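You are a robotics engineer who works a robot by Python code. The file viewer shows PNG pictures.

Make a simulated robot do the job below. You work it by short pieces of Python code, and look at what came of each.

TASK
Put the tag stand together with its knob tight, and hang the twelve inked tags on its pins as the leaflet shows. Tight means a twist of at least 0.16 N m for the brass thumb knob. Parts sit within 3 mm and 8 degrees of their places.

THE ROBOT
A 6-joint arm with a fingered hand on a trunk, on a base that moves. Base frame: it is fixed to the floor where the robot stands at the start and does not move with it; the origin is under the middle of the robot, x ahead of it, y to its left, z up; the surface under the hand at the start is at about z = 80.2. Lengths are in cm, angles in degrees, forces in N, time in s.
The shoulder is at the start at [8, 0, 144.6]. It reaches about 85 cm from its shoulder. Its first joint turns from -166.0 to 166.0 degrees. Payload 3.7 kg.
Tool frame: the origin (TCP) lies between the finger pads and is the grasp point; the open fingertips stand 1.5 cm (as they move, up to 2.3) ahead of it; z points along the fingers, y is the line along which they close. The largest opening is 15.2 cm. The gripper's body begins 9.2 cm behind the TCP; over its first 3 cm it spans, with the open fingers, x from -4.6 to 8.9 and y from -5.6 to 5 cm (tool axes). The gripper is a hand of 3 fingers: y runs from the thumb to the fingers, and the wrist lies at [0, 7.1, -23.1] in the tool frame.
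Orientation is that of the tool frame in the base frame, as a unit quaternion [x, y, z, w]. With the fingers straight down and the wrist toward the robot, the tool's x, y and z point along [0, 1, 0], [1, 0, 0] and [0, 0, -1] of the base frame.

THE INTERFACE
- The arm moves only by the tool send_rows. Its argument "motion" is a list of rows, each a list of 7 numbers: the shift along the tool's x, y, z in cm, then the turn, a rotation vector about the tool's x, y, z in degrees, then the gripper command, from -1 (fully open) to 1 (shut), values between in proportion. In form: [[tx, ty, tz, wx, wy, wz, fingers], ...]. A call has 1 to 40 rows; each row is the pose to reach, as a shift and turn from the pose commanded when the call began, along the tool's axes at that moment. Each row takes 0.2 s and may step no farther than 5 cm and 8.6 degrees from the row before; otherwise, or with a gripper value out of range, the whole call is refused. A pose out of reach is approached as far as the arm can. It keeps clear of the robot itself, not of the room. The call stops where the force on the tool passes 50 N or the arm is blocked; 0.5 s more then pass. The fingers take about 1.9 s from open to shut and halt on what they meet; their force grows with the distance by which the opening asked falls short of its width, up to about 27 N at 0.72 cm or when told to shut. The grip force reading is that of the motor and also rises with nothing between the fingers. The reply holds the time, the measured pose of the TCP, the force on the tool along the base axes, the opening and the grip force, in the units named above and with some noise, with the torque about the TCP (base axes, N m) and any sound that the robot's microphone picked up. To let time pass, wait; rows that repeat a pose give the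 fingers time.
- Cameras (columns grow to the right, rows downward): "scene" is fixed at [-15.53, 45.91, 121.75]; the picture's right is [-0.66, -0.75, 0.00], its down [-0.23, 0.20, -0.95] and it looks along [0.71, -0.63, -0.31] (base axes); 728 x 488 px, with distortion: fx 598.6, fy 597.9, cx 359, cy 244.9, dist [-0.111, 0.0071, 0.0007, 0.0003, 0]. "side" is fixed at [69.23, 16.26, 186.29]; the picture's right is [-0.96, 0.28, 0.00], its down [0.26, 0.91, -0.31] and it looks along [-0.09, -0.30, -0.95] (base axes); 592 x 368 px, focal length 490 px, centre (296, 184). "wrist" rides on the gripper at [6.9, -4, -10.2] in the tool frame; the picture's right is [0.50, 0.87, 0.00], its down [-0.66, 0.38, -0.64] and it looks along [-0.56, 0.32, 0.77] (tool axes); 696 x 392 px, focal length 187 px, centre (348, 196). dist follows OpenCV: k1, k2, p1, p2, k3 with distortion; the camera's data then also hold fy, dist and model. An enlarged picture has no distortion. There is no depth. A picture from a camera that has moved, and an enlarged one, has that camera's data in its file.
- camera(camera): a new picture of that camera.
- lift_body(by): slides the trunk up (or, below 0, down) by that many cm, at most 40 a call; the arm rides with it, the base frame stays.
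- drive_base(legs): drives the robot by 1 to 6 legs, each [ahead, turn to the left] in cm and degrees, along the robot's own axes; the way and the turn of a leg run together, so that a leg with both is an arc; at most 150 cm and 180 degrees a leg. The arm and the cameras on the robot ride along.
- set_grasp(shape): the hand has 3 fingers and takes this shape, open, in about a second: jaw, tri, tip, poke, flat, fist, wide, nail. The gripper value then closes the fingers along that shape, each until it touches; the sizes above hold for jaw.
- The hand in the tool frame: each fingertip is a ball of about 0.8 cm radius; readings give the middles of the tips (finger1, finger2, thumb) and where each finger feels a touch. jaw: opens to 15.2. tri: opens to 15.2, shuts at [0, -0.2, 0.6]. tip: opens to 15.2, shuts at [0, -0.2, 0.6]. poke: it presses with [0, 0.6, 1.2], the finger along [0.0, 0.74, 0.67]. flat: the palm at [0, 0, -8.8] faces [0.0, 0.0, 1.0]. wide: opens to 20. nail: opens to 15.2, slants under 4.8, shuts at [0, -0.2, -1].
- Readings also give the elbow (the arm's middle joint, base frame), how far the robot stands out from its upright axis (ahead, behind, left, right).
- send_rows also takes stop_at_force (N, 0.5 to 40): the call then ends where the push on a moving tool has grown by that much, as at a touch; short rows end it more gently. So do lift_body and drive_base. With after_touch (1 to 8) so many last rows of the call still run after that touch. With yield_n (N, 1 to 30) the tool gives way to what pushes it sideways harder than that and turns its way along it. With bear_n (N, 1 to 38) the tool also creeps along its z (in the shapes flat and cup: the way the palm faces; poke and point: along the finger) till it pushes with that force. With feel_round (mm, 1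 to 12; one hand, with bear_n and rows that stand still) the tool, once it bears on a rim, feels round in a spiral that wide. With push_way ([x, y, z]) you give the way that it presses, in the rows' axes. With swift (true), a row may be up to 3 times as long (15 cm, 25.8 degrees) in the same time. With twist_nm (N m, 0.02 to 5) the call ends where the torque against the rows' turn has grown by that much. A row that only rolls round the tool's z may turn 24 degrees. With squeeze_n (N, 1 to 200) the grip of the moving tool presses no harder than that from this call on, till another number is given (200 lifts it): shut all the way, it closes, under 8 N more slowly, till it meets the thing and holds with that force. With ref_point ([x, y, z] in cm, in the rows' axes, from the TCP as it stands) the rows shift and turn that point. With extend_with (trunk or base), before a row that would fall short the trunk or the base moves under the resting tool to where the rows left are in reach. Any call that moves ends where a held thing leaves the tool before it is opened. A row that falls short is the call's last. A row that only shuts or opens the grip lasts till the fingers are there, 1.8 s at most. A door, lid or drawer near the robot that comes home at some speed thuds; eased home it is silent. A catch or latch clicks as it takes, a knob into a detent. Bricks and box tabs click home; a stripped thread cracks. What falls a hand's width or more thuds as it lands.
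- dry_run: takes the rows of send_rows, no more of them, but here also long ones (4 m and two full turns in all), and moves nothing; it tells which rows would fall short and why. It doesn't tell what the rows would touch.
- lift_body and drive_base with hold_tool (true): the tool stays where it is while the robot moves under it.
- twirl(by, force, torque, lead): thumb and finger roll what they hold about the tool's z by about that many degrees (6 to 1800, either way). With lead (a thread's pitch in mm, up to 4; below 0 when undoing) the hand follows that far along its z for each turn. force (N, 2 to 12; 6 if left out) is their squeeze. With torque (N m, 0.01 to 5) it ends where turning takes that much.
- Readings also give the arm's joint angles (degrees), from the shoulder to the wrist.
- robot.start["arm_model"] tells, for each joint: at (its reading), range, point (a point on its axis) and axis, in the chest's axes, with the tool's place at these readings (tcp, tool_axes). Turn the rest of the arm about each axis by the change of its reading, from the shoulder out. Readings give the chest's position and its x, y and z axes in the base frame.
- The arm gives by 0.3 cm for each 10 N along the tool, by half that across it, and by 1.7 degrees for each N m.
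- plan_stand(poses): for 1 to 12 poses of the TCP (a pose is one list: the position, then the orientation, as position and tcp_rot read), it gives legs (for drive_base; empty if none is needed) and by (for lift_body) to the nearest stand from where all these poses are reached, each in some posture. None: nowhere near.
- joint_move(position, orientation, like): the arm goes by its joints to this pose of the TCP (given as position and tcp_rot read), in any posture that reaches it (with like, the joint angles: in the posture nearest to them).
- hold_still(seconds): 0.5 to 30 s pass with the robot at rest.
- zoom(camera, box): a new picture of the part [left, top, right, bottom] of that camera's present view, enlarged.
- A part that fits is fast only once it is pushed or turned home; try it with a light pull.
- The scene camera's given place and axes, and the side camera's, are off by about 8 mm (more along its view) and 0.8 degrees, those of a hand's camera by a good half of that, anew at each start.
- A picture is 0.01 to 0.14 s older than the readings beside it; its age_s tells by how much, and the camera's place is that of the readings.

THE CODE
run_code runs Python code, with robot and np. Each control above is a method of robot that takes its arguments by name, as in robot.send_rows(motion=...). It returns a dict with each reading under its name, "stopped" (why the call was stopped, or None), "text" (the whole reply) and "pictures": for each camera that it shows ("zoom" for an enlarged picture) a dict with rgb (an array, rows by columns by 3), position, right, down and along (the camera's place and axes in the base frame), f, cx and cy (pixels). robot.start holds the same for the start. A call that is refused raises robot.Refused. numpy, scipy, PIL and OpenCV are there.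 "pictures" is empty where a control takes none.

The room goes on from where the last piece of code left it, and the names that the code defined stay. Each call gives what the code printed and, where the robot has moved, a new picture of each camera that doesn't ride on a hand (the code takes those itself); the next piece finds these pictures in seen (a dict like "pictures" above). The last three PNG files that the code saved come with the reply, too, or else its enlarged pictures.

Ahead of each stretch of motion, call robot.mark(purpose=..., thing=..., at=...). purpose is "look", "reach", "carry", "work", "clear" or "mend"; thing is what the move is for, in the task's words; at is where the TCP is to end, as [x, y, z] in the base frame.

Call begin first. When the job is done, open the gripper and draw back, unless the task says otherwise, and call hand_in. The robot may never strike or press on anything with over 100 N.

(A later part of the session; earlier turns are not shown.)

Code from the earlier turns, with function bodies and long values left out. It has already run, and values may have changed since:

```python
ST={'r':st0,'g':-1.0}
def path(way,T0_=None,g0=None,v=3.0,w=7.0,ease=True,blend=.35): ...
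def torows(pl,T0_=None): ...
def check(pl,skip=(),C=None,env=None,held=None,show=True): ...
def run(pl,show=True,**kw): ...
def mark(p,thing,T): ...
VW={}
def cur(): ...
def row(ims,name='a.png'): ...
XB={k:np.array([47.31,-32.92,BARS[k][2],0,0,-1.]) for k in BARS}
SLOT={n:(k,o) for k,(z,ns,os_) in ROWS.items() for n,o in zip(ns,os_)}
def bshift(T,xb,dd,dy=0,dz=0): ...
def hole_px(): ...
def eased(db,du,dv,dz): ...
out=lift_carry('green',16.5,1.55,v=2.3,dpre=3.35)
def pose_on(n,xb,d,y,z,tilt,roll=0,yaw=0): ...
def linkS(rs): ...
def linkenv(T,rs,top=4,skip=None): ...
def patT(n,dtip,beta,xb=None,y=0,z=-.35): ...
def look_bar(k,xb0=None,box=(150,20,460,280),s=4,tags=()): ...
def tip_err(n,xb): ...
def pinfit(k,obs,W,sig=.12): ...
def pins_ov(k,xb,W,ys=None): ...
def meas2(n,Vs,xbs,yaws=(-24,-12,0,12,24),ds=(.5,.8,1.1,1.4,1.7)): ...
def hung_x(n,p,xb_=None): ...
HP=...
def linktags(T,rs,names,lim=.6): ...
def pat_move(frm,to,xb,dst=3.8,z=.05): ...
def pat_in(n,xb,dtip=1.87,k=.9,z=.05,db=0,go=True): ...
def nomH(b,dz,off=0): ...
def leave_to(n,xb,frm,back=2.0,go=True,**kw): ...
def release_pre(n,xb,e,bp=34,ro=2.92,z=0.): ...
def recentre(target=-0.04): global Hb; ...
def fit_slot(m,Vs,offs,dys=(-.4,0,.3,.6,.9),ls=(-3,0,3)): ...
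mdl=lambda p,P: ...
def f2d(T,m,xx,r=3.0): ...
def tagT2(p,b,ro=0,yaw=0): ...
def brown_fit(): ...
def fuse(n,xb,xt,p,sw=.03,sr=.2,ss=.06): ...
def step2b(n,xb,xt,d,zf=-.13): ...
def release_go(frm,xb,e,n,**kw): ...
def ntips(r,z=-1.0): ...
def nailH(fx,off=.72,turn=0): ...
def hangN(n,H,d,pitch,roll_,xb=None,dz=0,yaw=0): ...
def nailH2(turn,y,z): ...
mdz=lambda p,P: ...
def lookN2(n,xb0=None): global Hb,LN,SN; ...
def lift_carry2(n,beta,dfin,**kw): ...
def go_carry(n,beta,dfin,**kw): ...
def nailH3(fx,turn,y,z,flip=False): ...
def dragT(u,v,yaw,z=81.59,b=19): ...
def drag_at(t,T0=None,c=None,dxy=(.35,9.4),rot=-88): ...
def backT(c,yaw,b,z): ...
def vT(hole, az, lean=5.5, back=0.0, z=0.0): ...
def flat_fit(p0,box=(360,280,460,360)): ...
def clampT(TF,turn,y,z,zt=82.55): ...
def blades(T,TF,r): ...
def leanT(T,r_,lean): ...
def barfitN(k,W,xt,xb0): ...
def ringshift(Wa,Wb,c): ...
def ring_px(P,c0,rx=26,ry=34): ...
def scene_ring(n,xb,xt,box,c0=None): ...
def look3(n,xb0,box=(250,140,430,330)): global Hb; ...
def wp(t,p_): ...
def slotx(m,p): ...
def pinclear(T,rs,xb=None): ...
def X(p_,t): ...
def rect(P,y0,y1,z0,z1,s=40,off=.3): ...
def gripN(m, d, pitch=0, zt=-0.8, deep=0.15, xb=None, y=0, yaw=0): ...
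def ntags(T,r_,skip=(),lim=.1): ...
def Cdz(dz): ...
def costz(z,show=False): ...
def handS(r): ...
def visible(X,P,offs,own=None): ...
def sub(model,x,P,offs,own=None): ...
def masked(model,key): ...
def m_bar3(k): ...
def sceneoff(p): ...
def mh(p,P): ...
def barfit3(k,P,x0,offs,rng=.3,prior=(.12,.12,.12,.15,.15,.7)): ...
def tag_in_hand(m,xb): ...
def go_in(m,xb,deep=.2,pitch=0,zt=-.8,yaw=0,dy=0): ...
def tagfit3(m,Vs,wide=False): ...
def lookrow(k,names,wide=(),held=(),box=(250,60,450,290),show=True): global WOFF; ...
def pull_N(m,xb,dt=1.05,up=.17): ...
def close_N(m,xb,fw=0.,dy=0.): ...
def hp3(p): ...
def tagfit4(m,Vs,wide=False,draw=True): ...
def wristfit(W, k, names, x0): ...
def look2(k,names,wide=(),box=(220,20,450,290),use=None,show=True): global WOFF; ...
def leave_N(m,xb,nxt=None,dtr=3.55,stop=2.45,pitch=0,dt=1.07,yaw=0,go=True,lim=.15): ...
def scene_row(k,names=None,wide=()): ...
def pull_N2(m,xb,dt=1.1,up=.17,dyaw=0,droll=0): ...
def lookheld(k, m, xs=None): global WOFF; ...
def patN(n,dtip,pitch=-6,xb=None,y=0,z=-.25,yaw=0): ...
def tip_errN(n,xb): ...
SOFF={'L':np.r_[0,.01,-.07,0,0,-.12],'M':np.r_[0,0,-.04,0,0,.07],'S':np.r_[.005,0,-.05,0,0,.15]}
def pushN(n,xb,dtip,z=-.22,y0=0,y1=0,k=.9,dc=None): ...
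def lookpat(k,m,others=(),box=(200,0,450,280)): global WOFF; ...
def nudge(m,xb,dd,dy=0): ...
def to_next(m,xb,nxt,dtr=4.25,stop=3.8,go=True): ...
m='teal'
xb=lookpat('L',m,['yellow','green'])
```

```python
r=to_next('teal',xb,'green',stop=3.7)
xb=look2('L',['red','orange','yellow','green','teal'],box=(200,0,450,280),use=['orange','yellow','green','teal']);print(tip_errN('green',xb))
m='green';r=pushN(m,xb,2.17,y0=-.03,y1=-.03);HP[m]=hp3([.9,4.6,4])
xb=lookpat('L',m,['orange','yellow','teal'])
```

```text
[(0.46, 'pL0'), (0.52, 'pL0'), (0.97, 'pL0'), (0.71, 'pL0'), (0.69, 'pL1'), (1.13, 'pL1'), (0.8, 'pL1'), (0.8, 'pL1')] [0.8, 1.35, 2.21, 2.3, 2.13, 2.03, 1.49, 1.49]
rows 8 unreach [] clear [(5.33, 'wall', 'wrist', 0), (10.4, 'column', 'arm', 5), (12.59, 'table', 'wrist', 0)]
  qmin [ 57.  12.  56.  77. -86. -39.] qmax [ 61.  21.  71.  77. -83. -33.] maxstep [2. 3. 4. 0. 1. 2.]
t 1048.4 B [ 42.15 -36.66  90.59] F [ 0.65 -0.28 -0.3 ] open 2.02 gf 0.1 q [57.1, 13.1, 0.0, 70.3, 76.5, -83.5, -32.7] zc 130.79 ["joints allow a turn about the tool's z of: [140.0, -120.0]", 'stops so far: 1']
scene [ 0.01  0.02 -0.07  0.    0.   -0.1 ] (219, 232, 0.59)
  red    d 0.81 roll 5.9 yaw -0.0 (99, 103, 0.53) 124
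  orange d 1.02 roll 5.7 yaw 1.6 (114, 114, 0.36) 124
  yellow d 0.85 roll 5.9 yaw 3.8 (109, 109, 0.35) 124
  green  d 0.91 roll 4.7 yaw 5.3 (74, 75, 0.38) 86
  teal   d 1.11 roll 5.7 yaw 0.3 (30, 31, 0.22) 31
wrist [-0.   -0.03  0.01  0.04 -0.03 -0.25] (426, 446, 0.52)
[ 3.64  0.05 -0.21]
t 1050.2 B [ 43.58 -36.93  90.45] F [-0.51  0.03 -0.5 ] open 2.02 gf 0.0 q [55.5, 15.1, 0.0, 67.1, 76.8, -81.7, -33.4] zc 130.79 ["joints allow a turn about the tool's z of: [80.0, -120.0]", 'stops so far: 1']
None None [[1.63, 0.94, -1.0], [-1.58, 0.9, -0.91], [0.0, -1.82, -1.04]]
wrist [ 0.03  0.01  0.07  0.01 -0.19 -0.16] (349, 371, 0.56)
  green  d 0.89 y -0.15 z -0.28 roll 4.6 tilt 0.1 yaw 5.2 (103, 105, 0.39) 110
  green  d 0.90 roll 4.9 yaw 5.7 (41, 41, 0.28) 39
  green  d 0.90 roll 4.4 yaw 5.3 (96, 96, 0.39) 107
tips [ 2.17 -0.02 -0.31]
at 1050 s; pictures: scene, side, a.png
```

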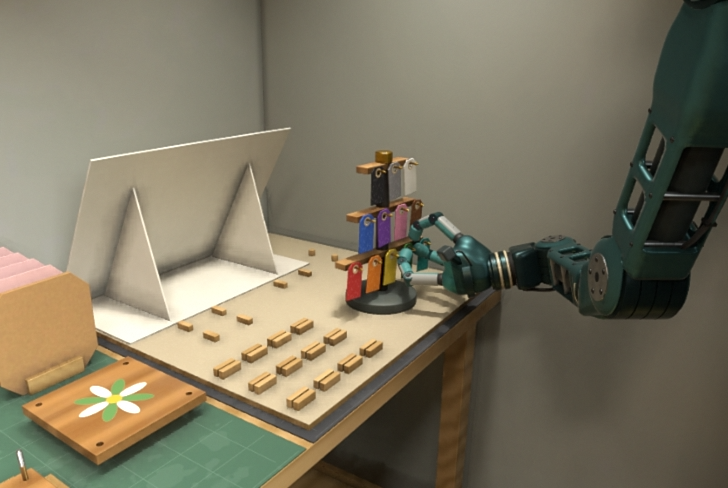

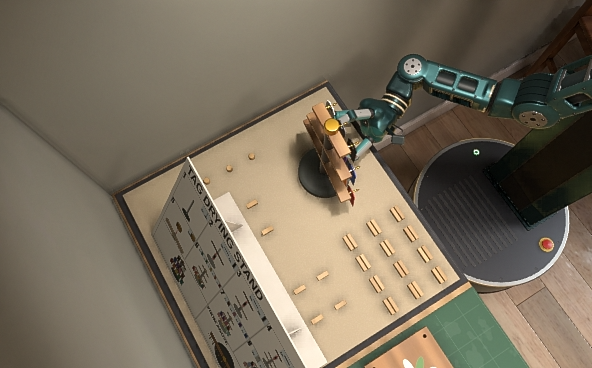

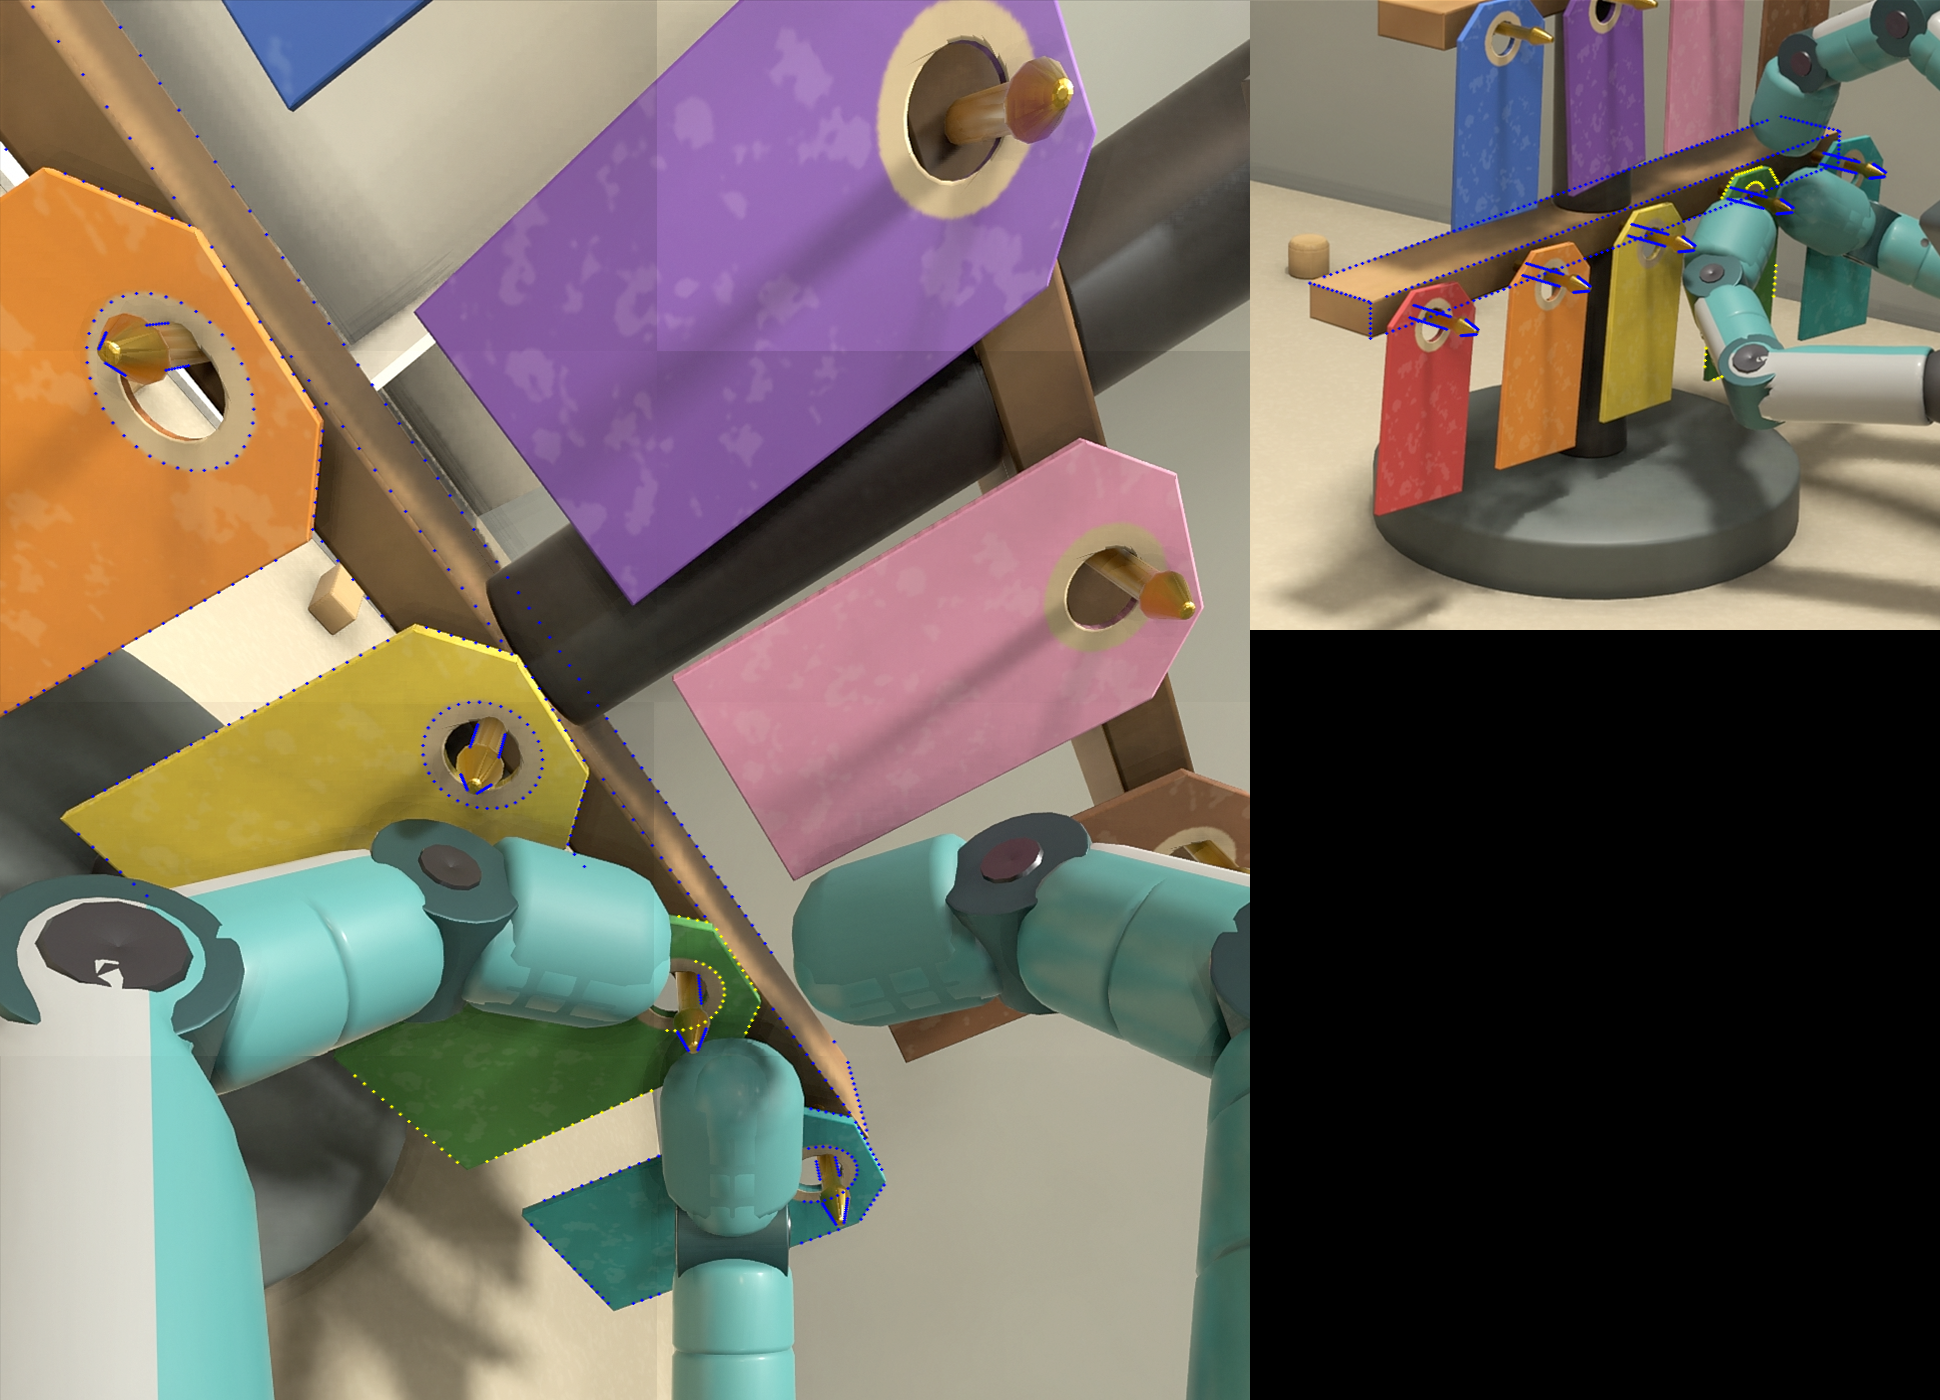

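```python
r=nudge(m,xb,.12,0);HP[m]=hp3([.89,4.8,1.5])
xb=lookpat('L',m,['orange','yellow','teal'])
```

```text
t 1051.2 B [ 43.62 -36.93  90.57] F [ 0.04 -0.22  0.6 ] open 2.02 gf 0.0 q [55.5, 15.2, 0.0, 67.2, 76.8, -81.7, -33.3] zc 130.79 ["joints allow a turn about the tool's z of: [80.0, -120.0]", 'stops so far: 1']
None None
wrist [ 0.07 -0.11  0.04  0.01 -0.1  -0.11] (354, 378, 0.57)
  green  d 0.86 y -0.19 z -0.29 roll 5.3 tilt 0.5 yaw 1.0 (98, 98, 0.49) 110
  green  d 0.87 roll 5.5 yaw 1.4 (42, 45, 0.3) 43
  green  d 0.90 roll 4.9 yaw 1.0 (91, 92, 0.57) 107
tips [ 2.1  -0.06 -0.22]
at 1051 s; pictures: scene, side, a.png
```

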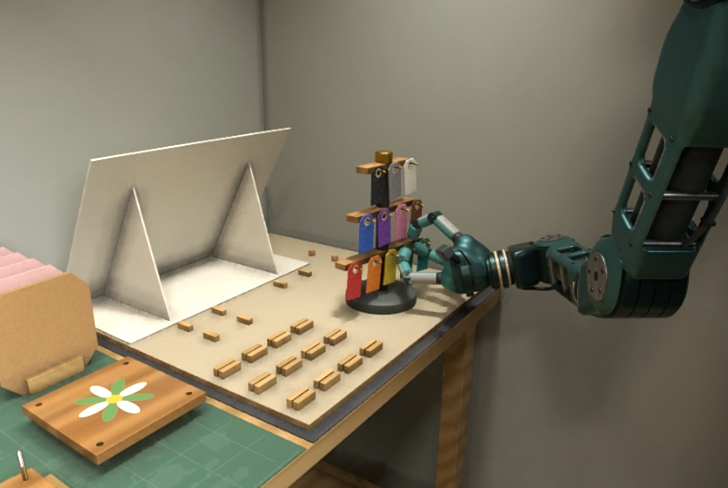

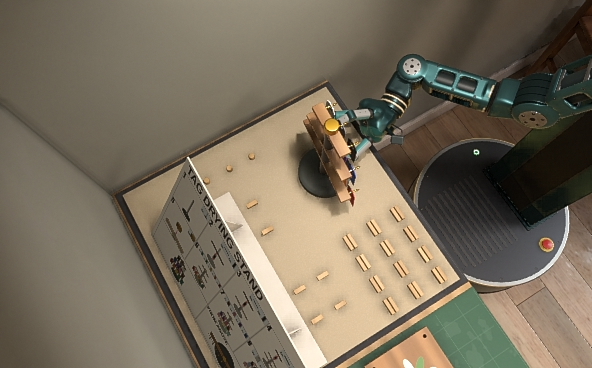

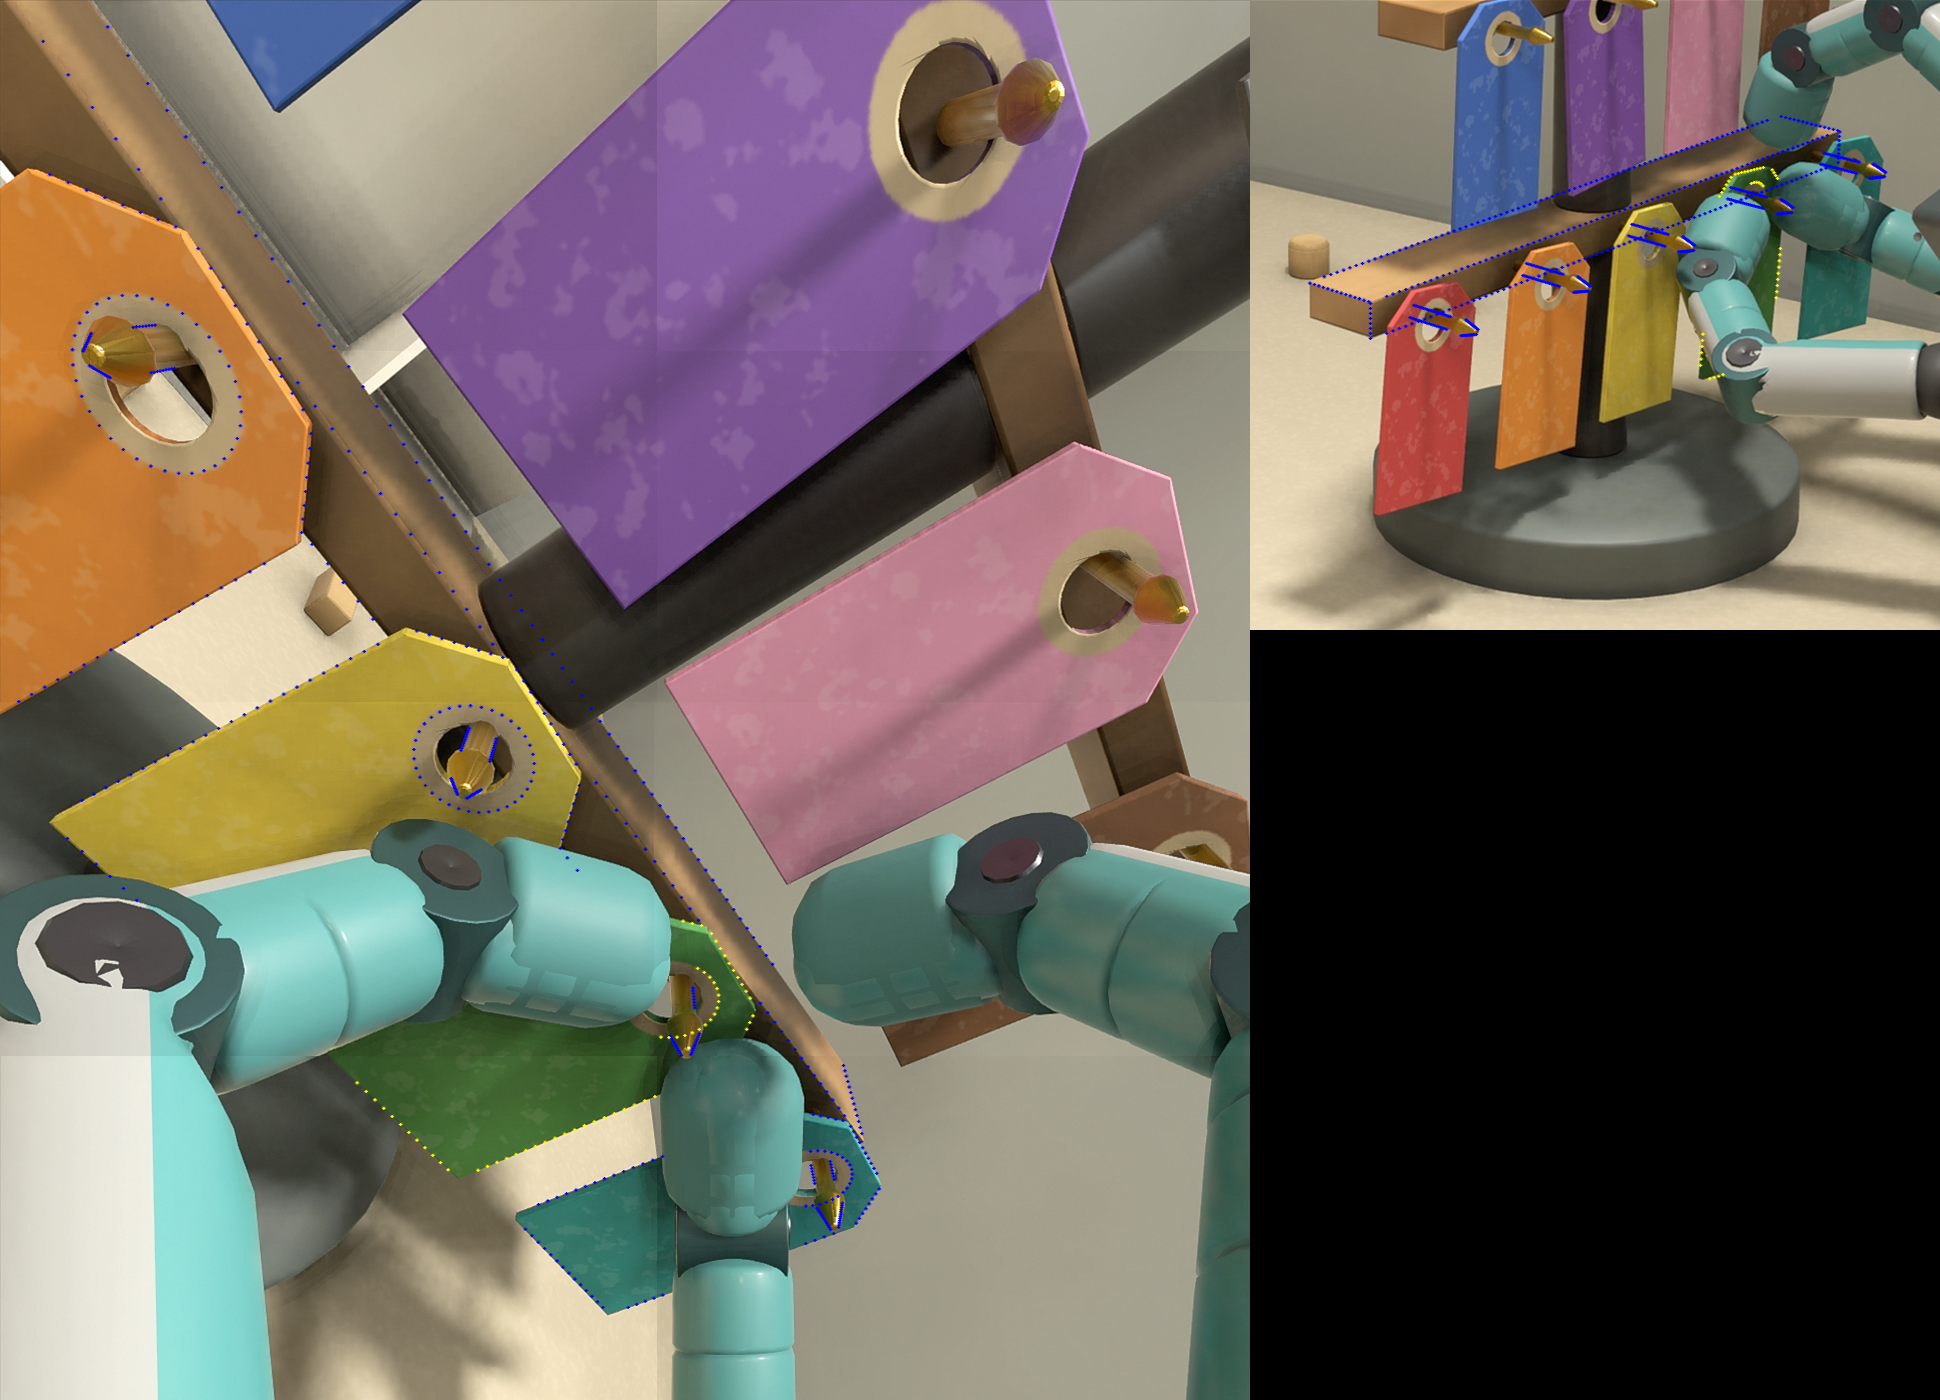

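```python
r=to_next('green',xb,'yellow',stop=3.7)
xb=look2('L',['red','orange','yellow','green','teal'],box=(200,0,450,280),use=['red','orange','yellow','green'],show=False);print(tip_errN('yellow',xb))
m='yellow';r=pushN(m,xb,2.15,y0=-.03,y1=-.03);HP[m]=hp3([.85,5.9,3.5])
xb=lookpat('L',m,['red','orange','green'])
```

```text
[(0.36, 'pL0'), (0.4, 'pL1'), (0.71, 'pL1'), (0.89, 'pL1'), (0.75, 'pL1'), (0.77, 'pL2'), (1.1, 'pL2'), (0.77, 'pL2'), (0.77, 'pL2')] [0.34, 0.88, 1.56, 2.38, 2.32, 2.22, 2.1, 1.62, 1.62]
rows 9 unreach [] clear [(9.37, 'wall', 'wrist', 0), (10.1, 'column', 'arm', 5), (12.19, 'table', 'wrist', 0)]
  qmin [ 52.   6.  67.  76. -84. -33.] qmax [ 57.  15.  79.  77. -79. -30.] maxstep [2. 2. 3. 0. 2. 1.]
t 1053.2 B [ 42.65 -32.2   90.36] F [-0.08 -0.29 -0.4 ] open 2.02 gf 0.0 q [52.5, 7.0, 0.0, 77.9, 77.0, -79.3, -30.0] zc 130.79 ["joints allow a turn about the tool's z of: [130.0, -110.0]", 'stops so far: 1']
scene [ 0.02  0.02 -0.07  0.    0.   -0.11] (228, 241, 0.64)
  red    d 0.81 roll 5.9 yaw 0.1 (98, 100, 0.52) 124
  orange d 1.02 roll 5.7 yaw 1.6 (112, 112, 0.39) 124
  yellow d 0.86 roll 5.8 yaw 3.6 (79, 79, 0.38) 98
  green  d 0.89 roll 4.5 yaw 1.8 (29, 29, 0.44) 32
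  teal   d 1.11 roll 5.1 yaw -0.1 (84, 84, 0.4) 88
wrist [-0.06 -0.14  0.09 -0.13 -0.23 -0.3 ] (458, 489, 0.57)
[ 3.77 -0.   -0.39]
t 1055.2 B [ 44.27 -32.62  90.56] F [-0.27 -0.24  0.  ] open 2.02 gf 0.0 q [50.6, 9.1, 0.0, 75.7, 77.1, -77.5, -29.8] zc 130.79 ["joints allow a turn about the tool's z of: [130.0, -110.0]", 'stops so far: 1']
None None [[1.63, 0.94, -1.0], [-1.58, 0.9, -0.91], [0.0, -1.82, -1.04]]
wrist [ 0.02 -0.05  0.16 -0.08 -0.15 -0.32] (420, 448, 0.62)
  yellow d 0.84 y -0.19 z -0.29 roll 5.7 tilt 0.1 yaw 4.0 (85, 86, 0.33) 98
  yellow d 0.84 roll 6.4 yaw 4.2 (31, 32, 0.26) 30
  yellow d 0.86 roll 5.6 yaw 4.5 (78, 79, 0.37) 96
tips [ 2.15 -0.02 -0.18]
at 1055 s; pictures: scene, side, a.png
```

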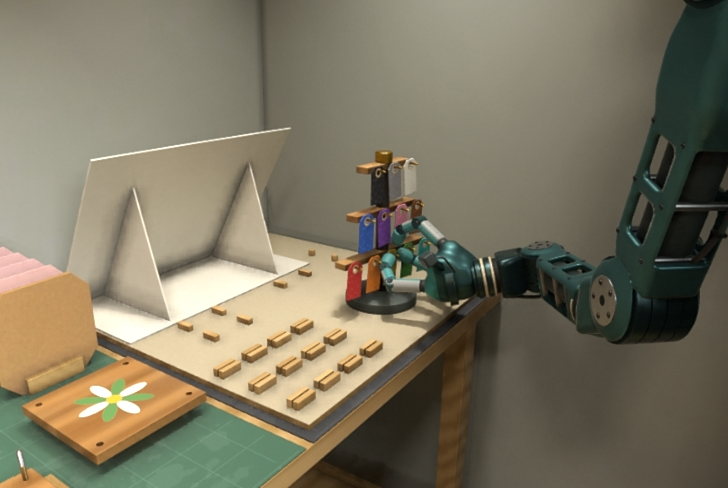

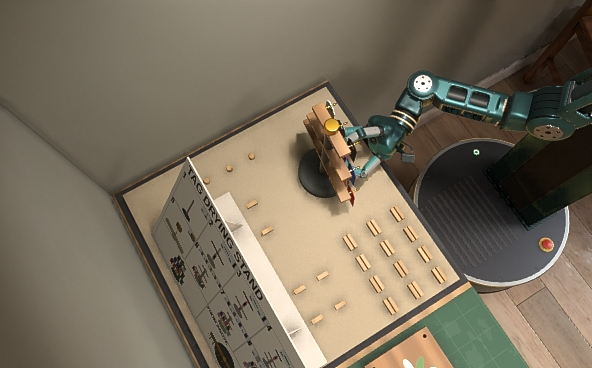

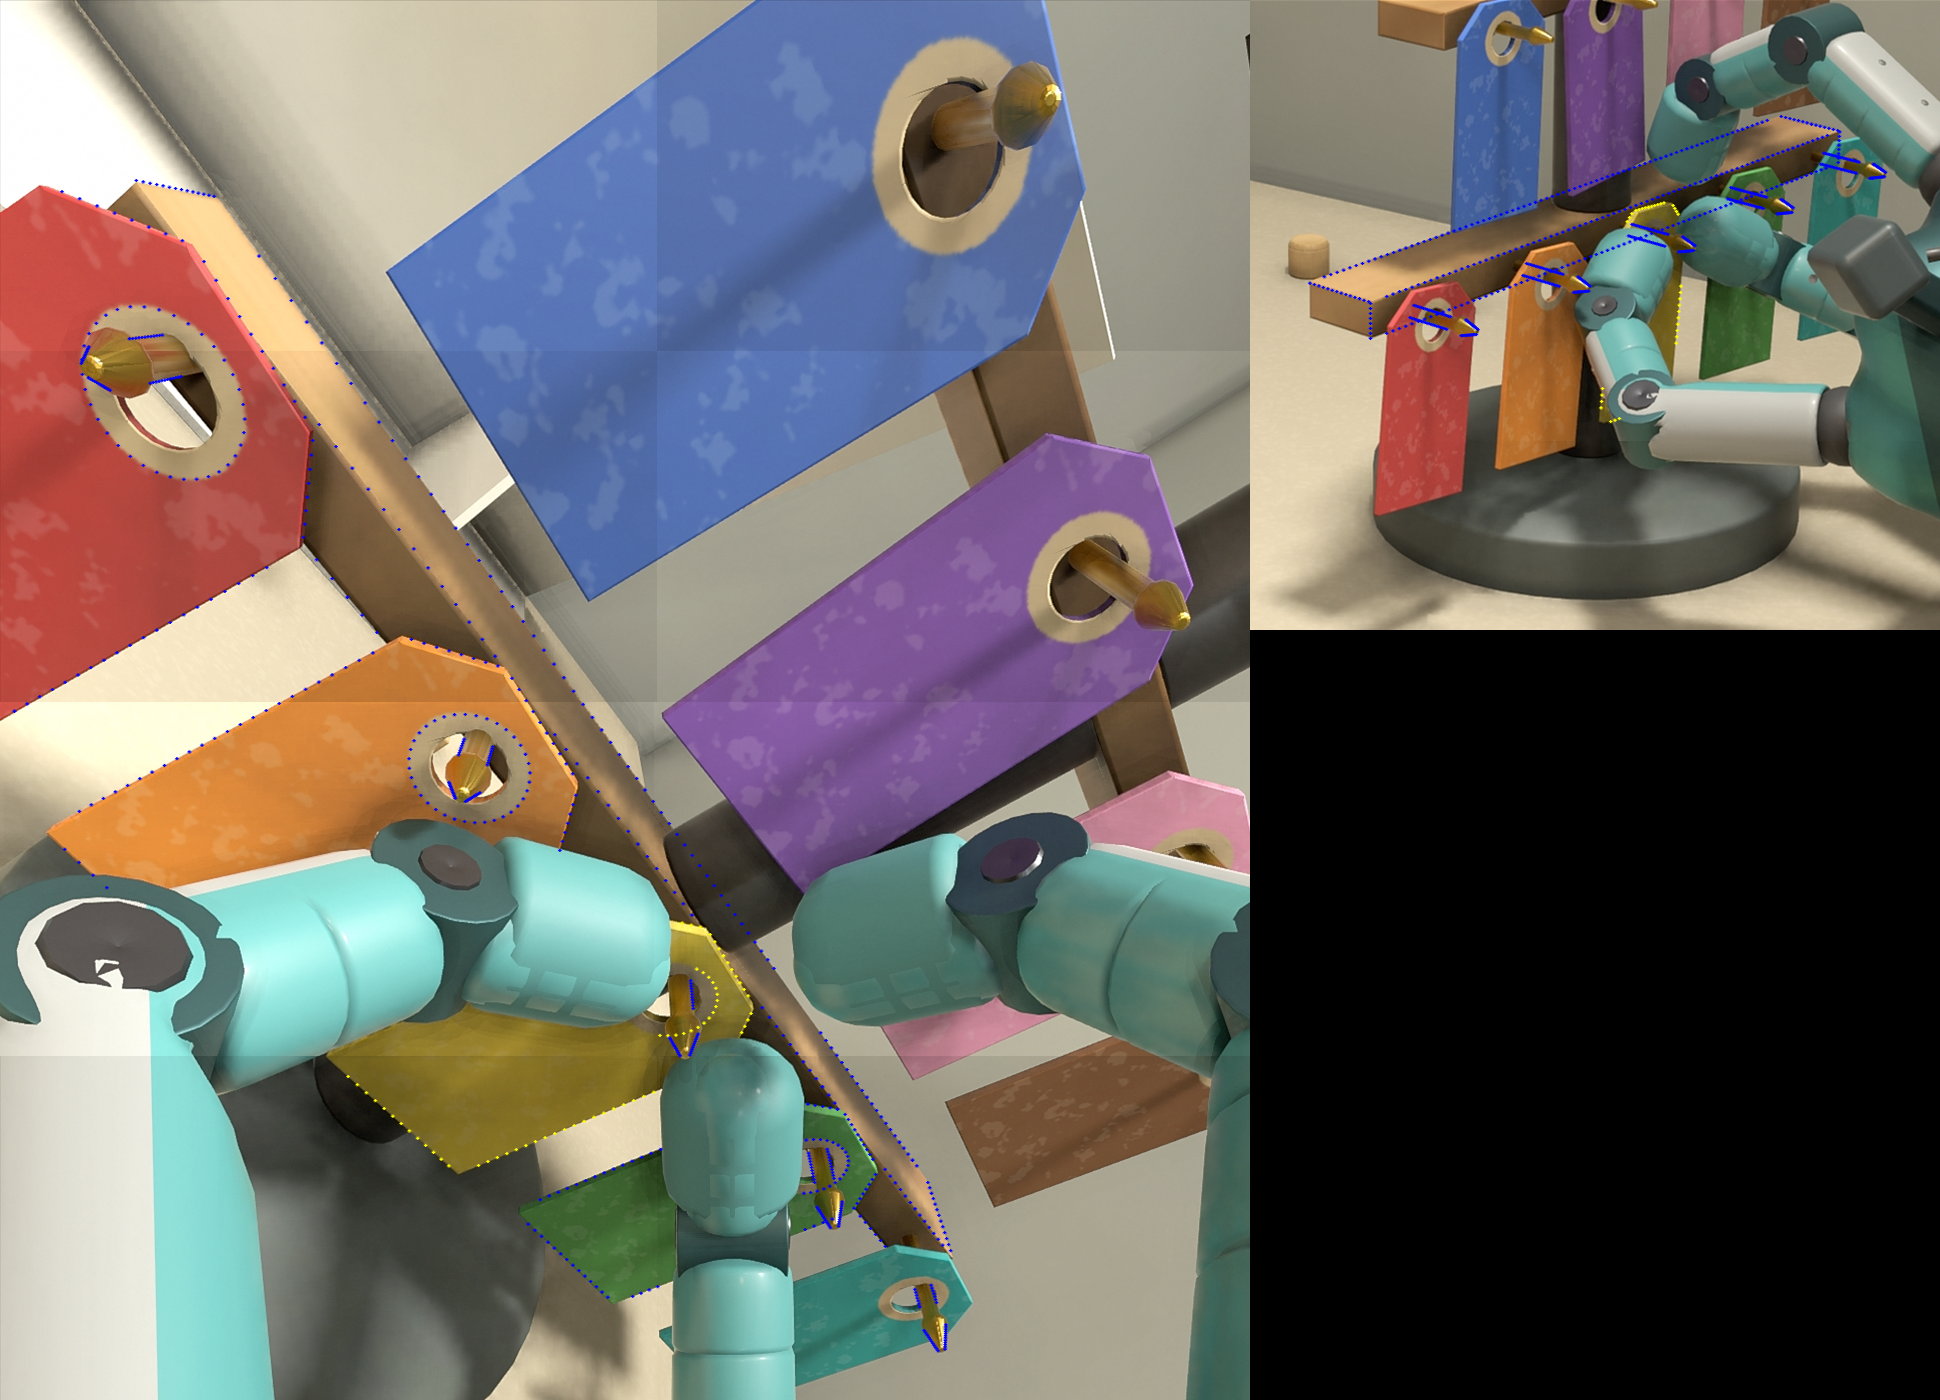

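```python
r=nudge(m,xb,.085,0);HP[m]=hp3([.84,5.8,2])
xb=lookpat('L',m,['red','orange','green'])
```

```text
t 1056.2 B [ 44.33 -32.53  90.66] F [-0.89 -1.    0.8 ] open 2.02 gf 0.1 q [50.5, 9.3, 0.0, 75.4, 77.2, -77.3, -29.8] zc 130.79 ["joints allow a turn about the tool's z of: [130.0, -110.0]", 'stops so far: 1']
None None
wrist [ 0.04 -0.09  0.15 -0.16 -0.21 -0.24] (418, 442, 0.62)
  yellow d 0.81 y -0.20 z -0.30 roll 5.7 tilt 0.4 yaw 1.9 (79, 81, 0.37) 87
  yellow d 0.84 roll 6.2 yaw 2.1 (31, 31, 0.36) 36
  yellow d 0.87 roll 5.5 yaw 2.7 (76, 79, 0.44) 95
tips [ 2.02 -0.03 -0.18]
at 1056 s; pictures: scene, side, a.png
```

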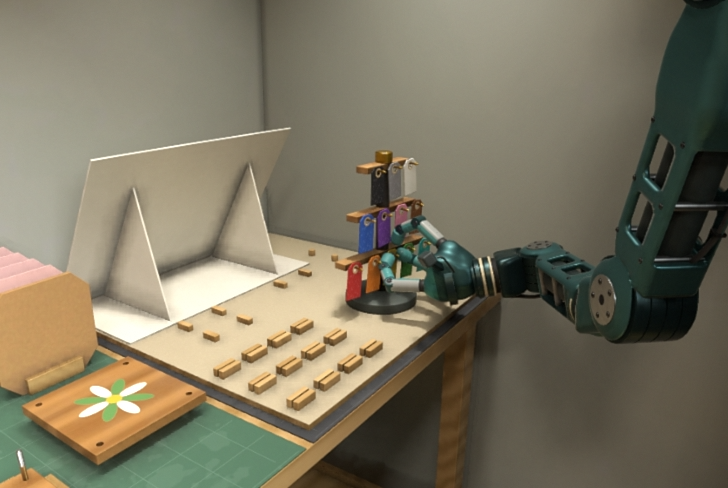

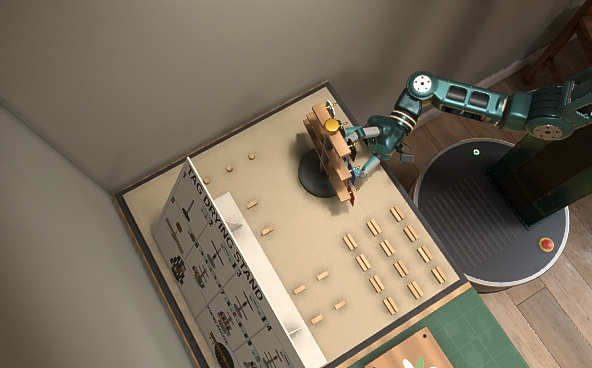

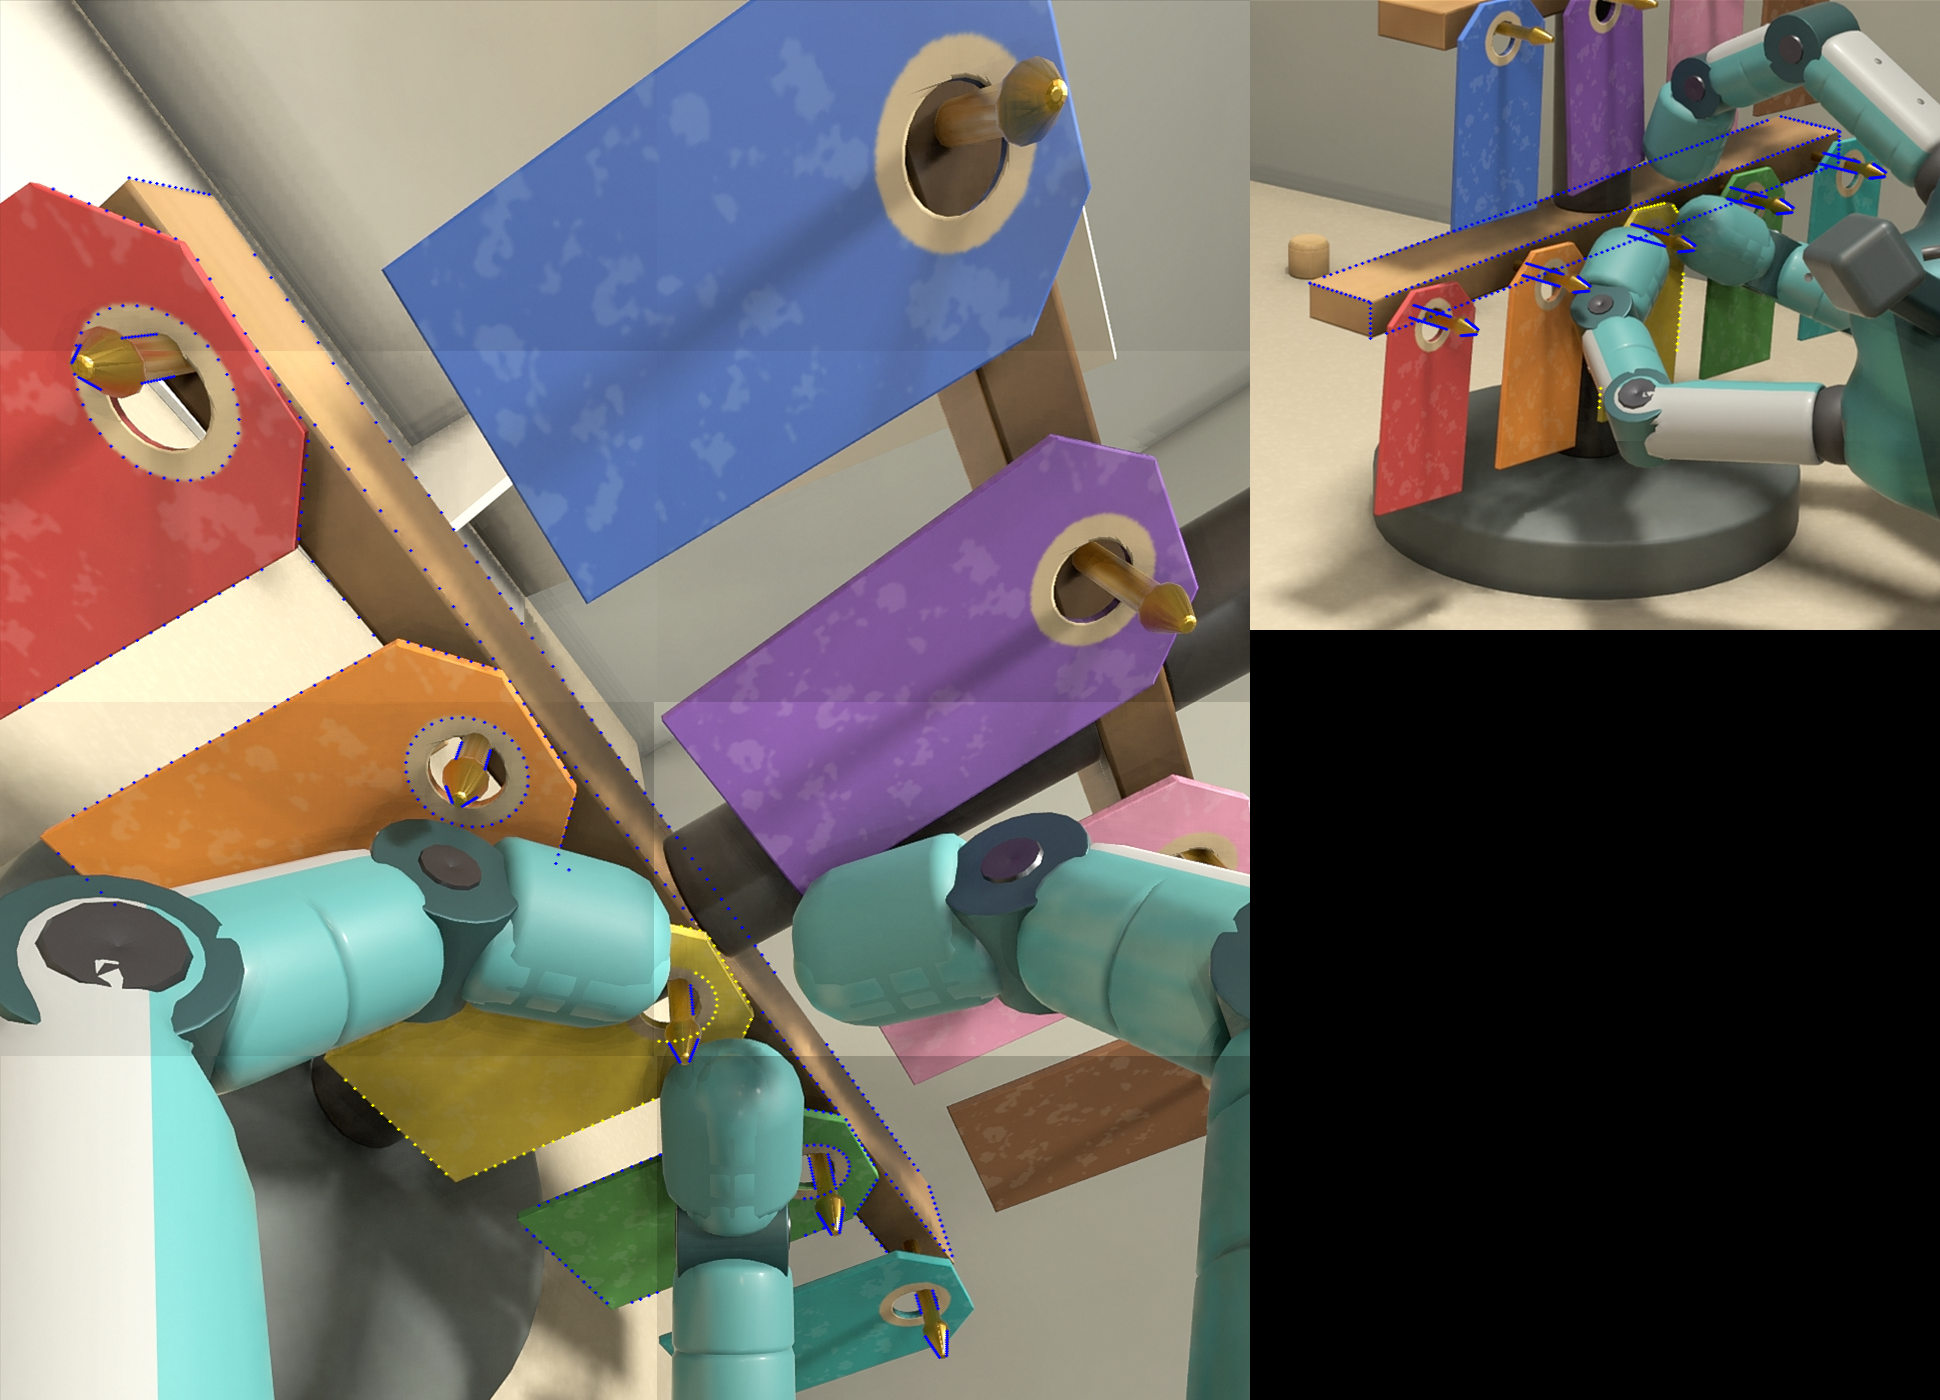

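```python
Tc_=cur();g=ST['g']
p1=[(bshift(Tc_,xb,.25),g),(bshift(Tc_,xb,.9),g),(bshift(Tc_,xb,2.0),g)]
Tf=bshift(Tc_,xb,14,0,5)
p2=path([(bshift(Tc_,xb,4.2,0,.3),g),(Tf,-1.)],T0_=p1[-1][0],g0=g,v=2.2,w=5);pl=p1+p2+[p2[-1]]
o,bad=check(pl[3:]);print([round(g_,2) for T,g_ in pl]);print(robot.dry_run(motion=torows(pl))['text'][:400])
assert not bad and o[0][0]>.8
mark('clear','tag stand',Tf);r=run(pl);print(r['fingertips'])
out=[]
for k in 'SML':out.append(scene_row(k)['im'])
row(out)
for n in SLOT:
    p=HP[n];print('%-7s depth off %+.2f  hole off %.2f  angle %.1f'%(n,p[0]-.97,np.hypot(p[0]-.97,p[1]),np.hypot(p[3],p[5])))
```

```text
rows 13 unreach [] clear [(0.7, 'pL2', 'th', 0), (1.2, 'pL1', 'f2', 0), (1.26, 'yellow', 'th', 0), (2.12, 'pL3', 'th', 1), (5.18, 'pM2', 'f1', 4)]
  qmin [  54.   -6.   81.   76. -101.  -29.] qmax [ 72.   5. 104.  77. -81. -22.] maxstep [2. 2. 3. 0. 2. 1.]
[0.73, 0.73, 0.73, 0.73, 0.66, 0.47, 0.29, 0.11, -0.08, -0.26, -0.44, -0.62, -0.81, -0.94, -1.0, -1.0]
every row is in reach
fingertips at the last pose, as now bent (base frame): [[36.3, -21.5, 97.3], [36.8, -23.0, 94.5], [36.4, -19.9, 94.6]]
Traceback (most recent call last):
  File "code509", line 6, in <module>
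    assert not bad and o[0][0]>.8
           ^^^^^^^^^^^^^^^^^^^^^^
AssertionError
at 1056 s; pictures: scene, side
```

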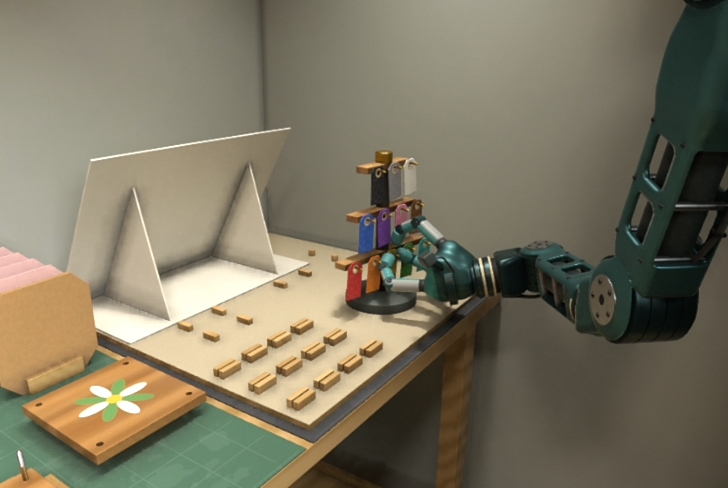

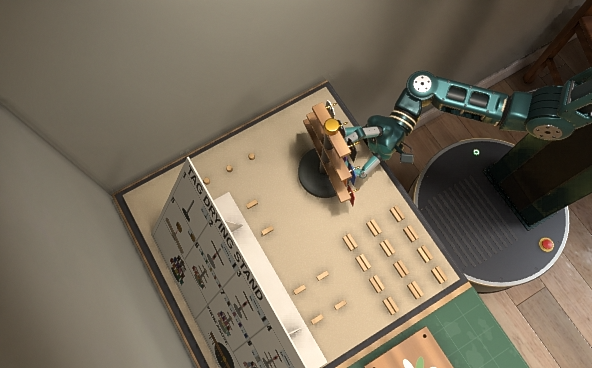

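```python
mark('clear','tag stand',Tf);r=run(pl);print(r['fingertips'])
out=[]
for k in 'SML':out.append(scene_row(k)['im'])
row(out)
for n in SLOT:
    p=HP[n];print('%-7s depth off %+.2f  hole off %.2f  angle %.1f'%(n,p[0]-.97,np.hypot(p[0]-.97,p[1]),np.hypot(p[3],p[5])))
```

```text
t 1059.9 B [ 30.53 -30.38  95.46] F [-0.61 -0.35 -0.4 ] open 11.93 gf 0.2 q [71.6, -6.4, 0.0, 104.5, 77.5, -101.0, -21.6] zc 130.79 ["joints allow a turn about the tool's z of: [160.0, -130.0]", 'stops so far: 1']
[[6.28, 3.69, 0.66], [-6.21, 3.67, 0.69], [0.03, -7.23, 0.65]]
S scene [ 0.02  0.02 -0.05  0.    0.    0.35] (172, 176, 0.5)
  black  d 1.05 roll -0.2 yaw -0.5 (90, 95, 0.51) 124
  grey   d 1.09 roll -5.4 yaw -0.1 (115, 116, 0.33) 124
  white  d 1.08 roll -4.8 yaw -1.8 (114, 114, 0.42) 124
M scene [-0.01 -0.01 -0.04  0.    0.    0.22] (245, 258, 0.47)
  blue   d 0.83 roll 2.5 yaw -2.3 (103, 103, 0.56) 124
  purple d 0.90 roll -4.0 yaw 0.1 (109, 109, 0.34) 124
  pink   d 1.00 roll 2.2 yaw -1.0 (105, 105, 0.43) 124
  brown  d 1.00 roll 5.4 yaw 0.6 (113, 113, 0.28) 124
L scene [ 0.01  0.01 -0.07  0.    0.   -0.16] (280, 299, 0.53)
  red    d 0.81 roll 5.9 yaw 0.1 (101, 104, 0.5) 124
  orange d 1.02 roll 5.7 yaw 1.6 (113, 113, 0.4) 124
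  yellow d 0.85 roll 5.8 yaw 1.9 (113, 115, 0.31) 124
  green  d 0.88 roll 5.0 yaw 1.3 (114, 114, 0.31) 124
  teal   d 1.10 roll 5.5 yaw 0.1 (115, 115, 0.38) 124
red     depth off -0.16  hole off 0.26  angle 5.9
orange  depth off +0.04  hole off 0.20  angle 5.9
yellow  depth off -0.13  hole off 0.24  angle 6.1
green   depth off -0.09  hole off 0.20  angle 5.2
teal    depth off +0.13  hole off 0.23  angle 5.5
blue    depth off -0.14  hole off 0.17  angle 3.4
purple  depth off -0.07  hole off 0.16  angle 4.0
pink    depth off +0.03  hole off 0.08  angle 2.4
brown   depth off +0.02  hole off 0.19  angle 5.5
black   depth off +0.08  hole off 0.08  angle 0.5
grey    depth off +0.12  hole off 0.22  angle 5.4
white   depth off +0.10  hole off 0.20  angle 5.1
at 1060 s; pictures: scene, side, a.png
```

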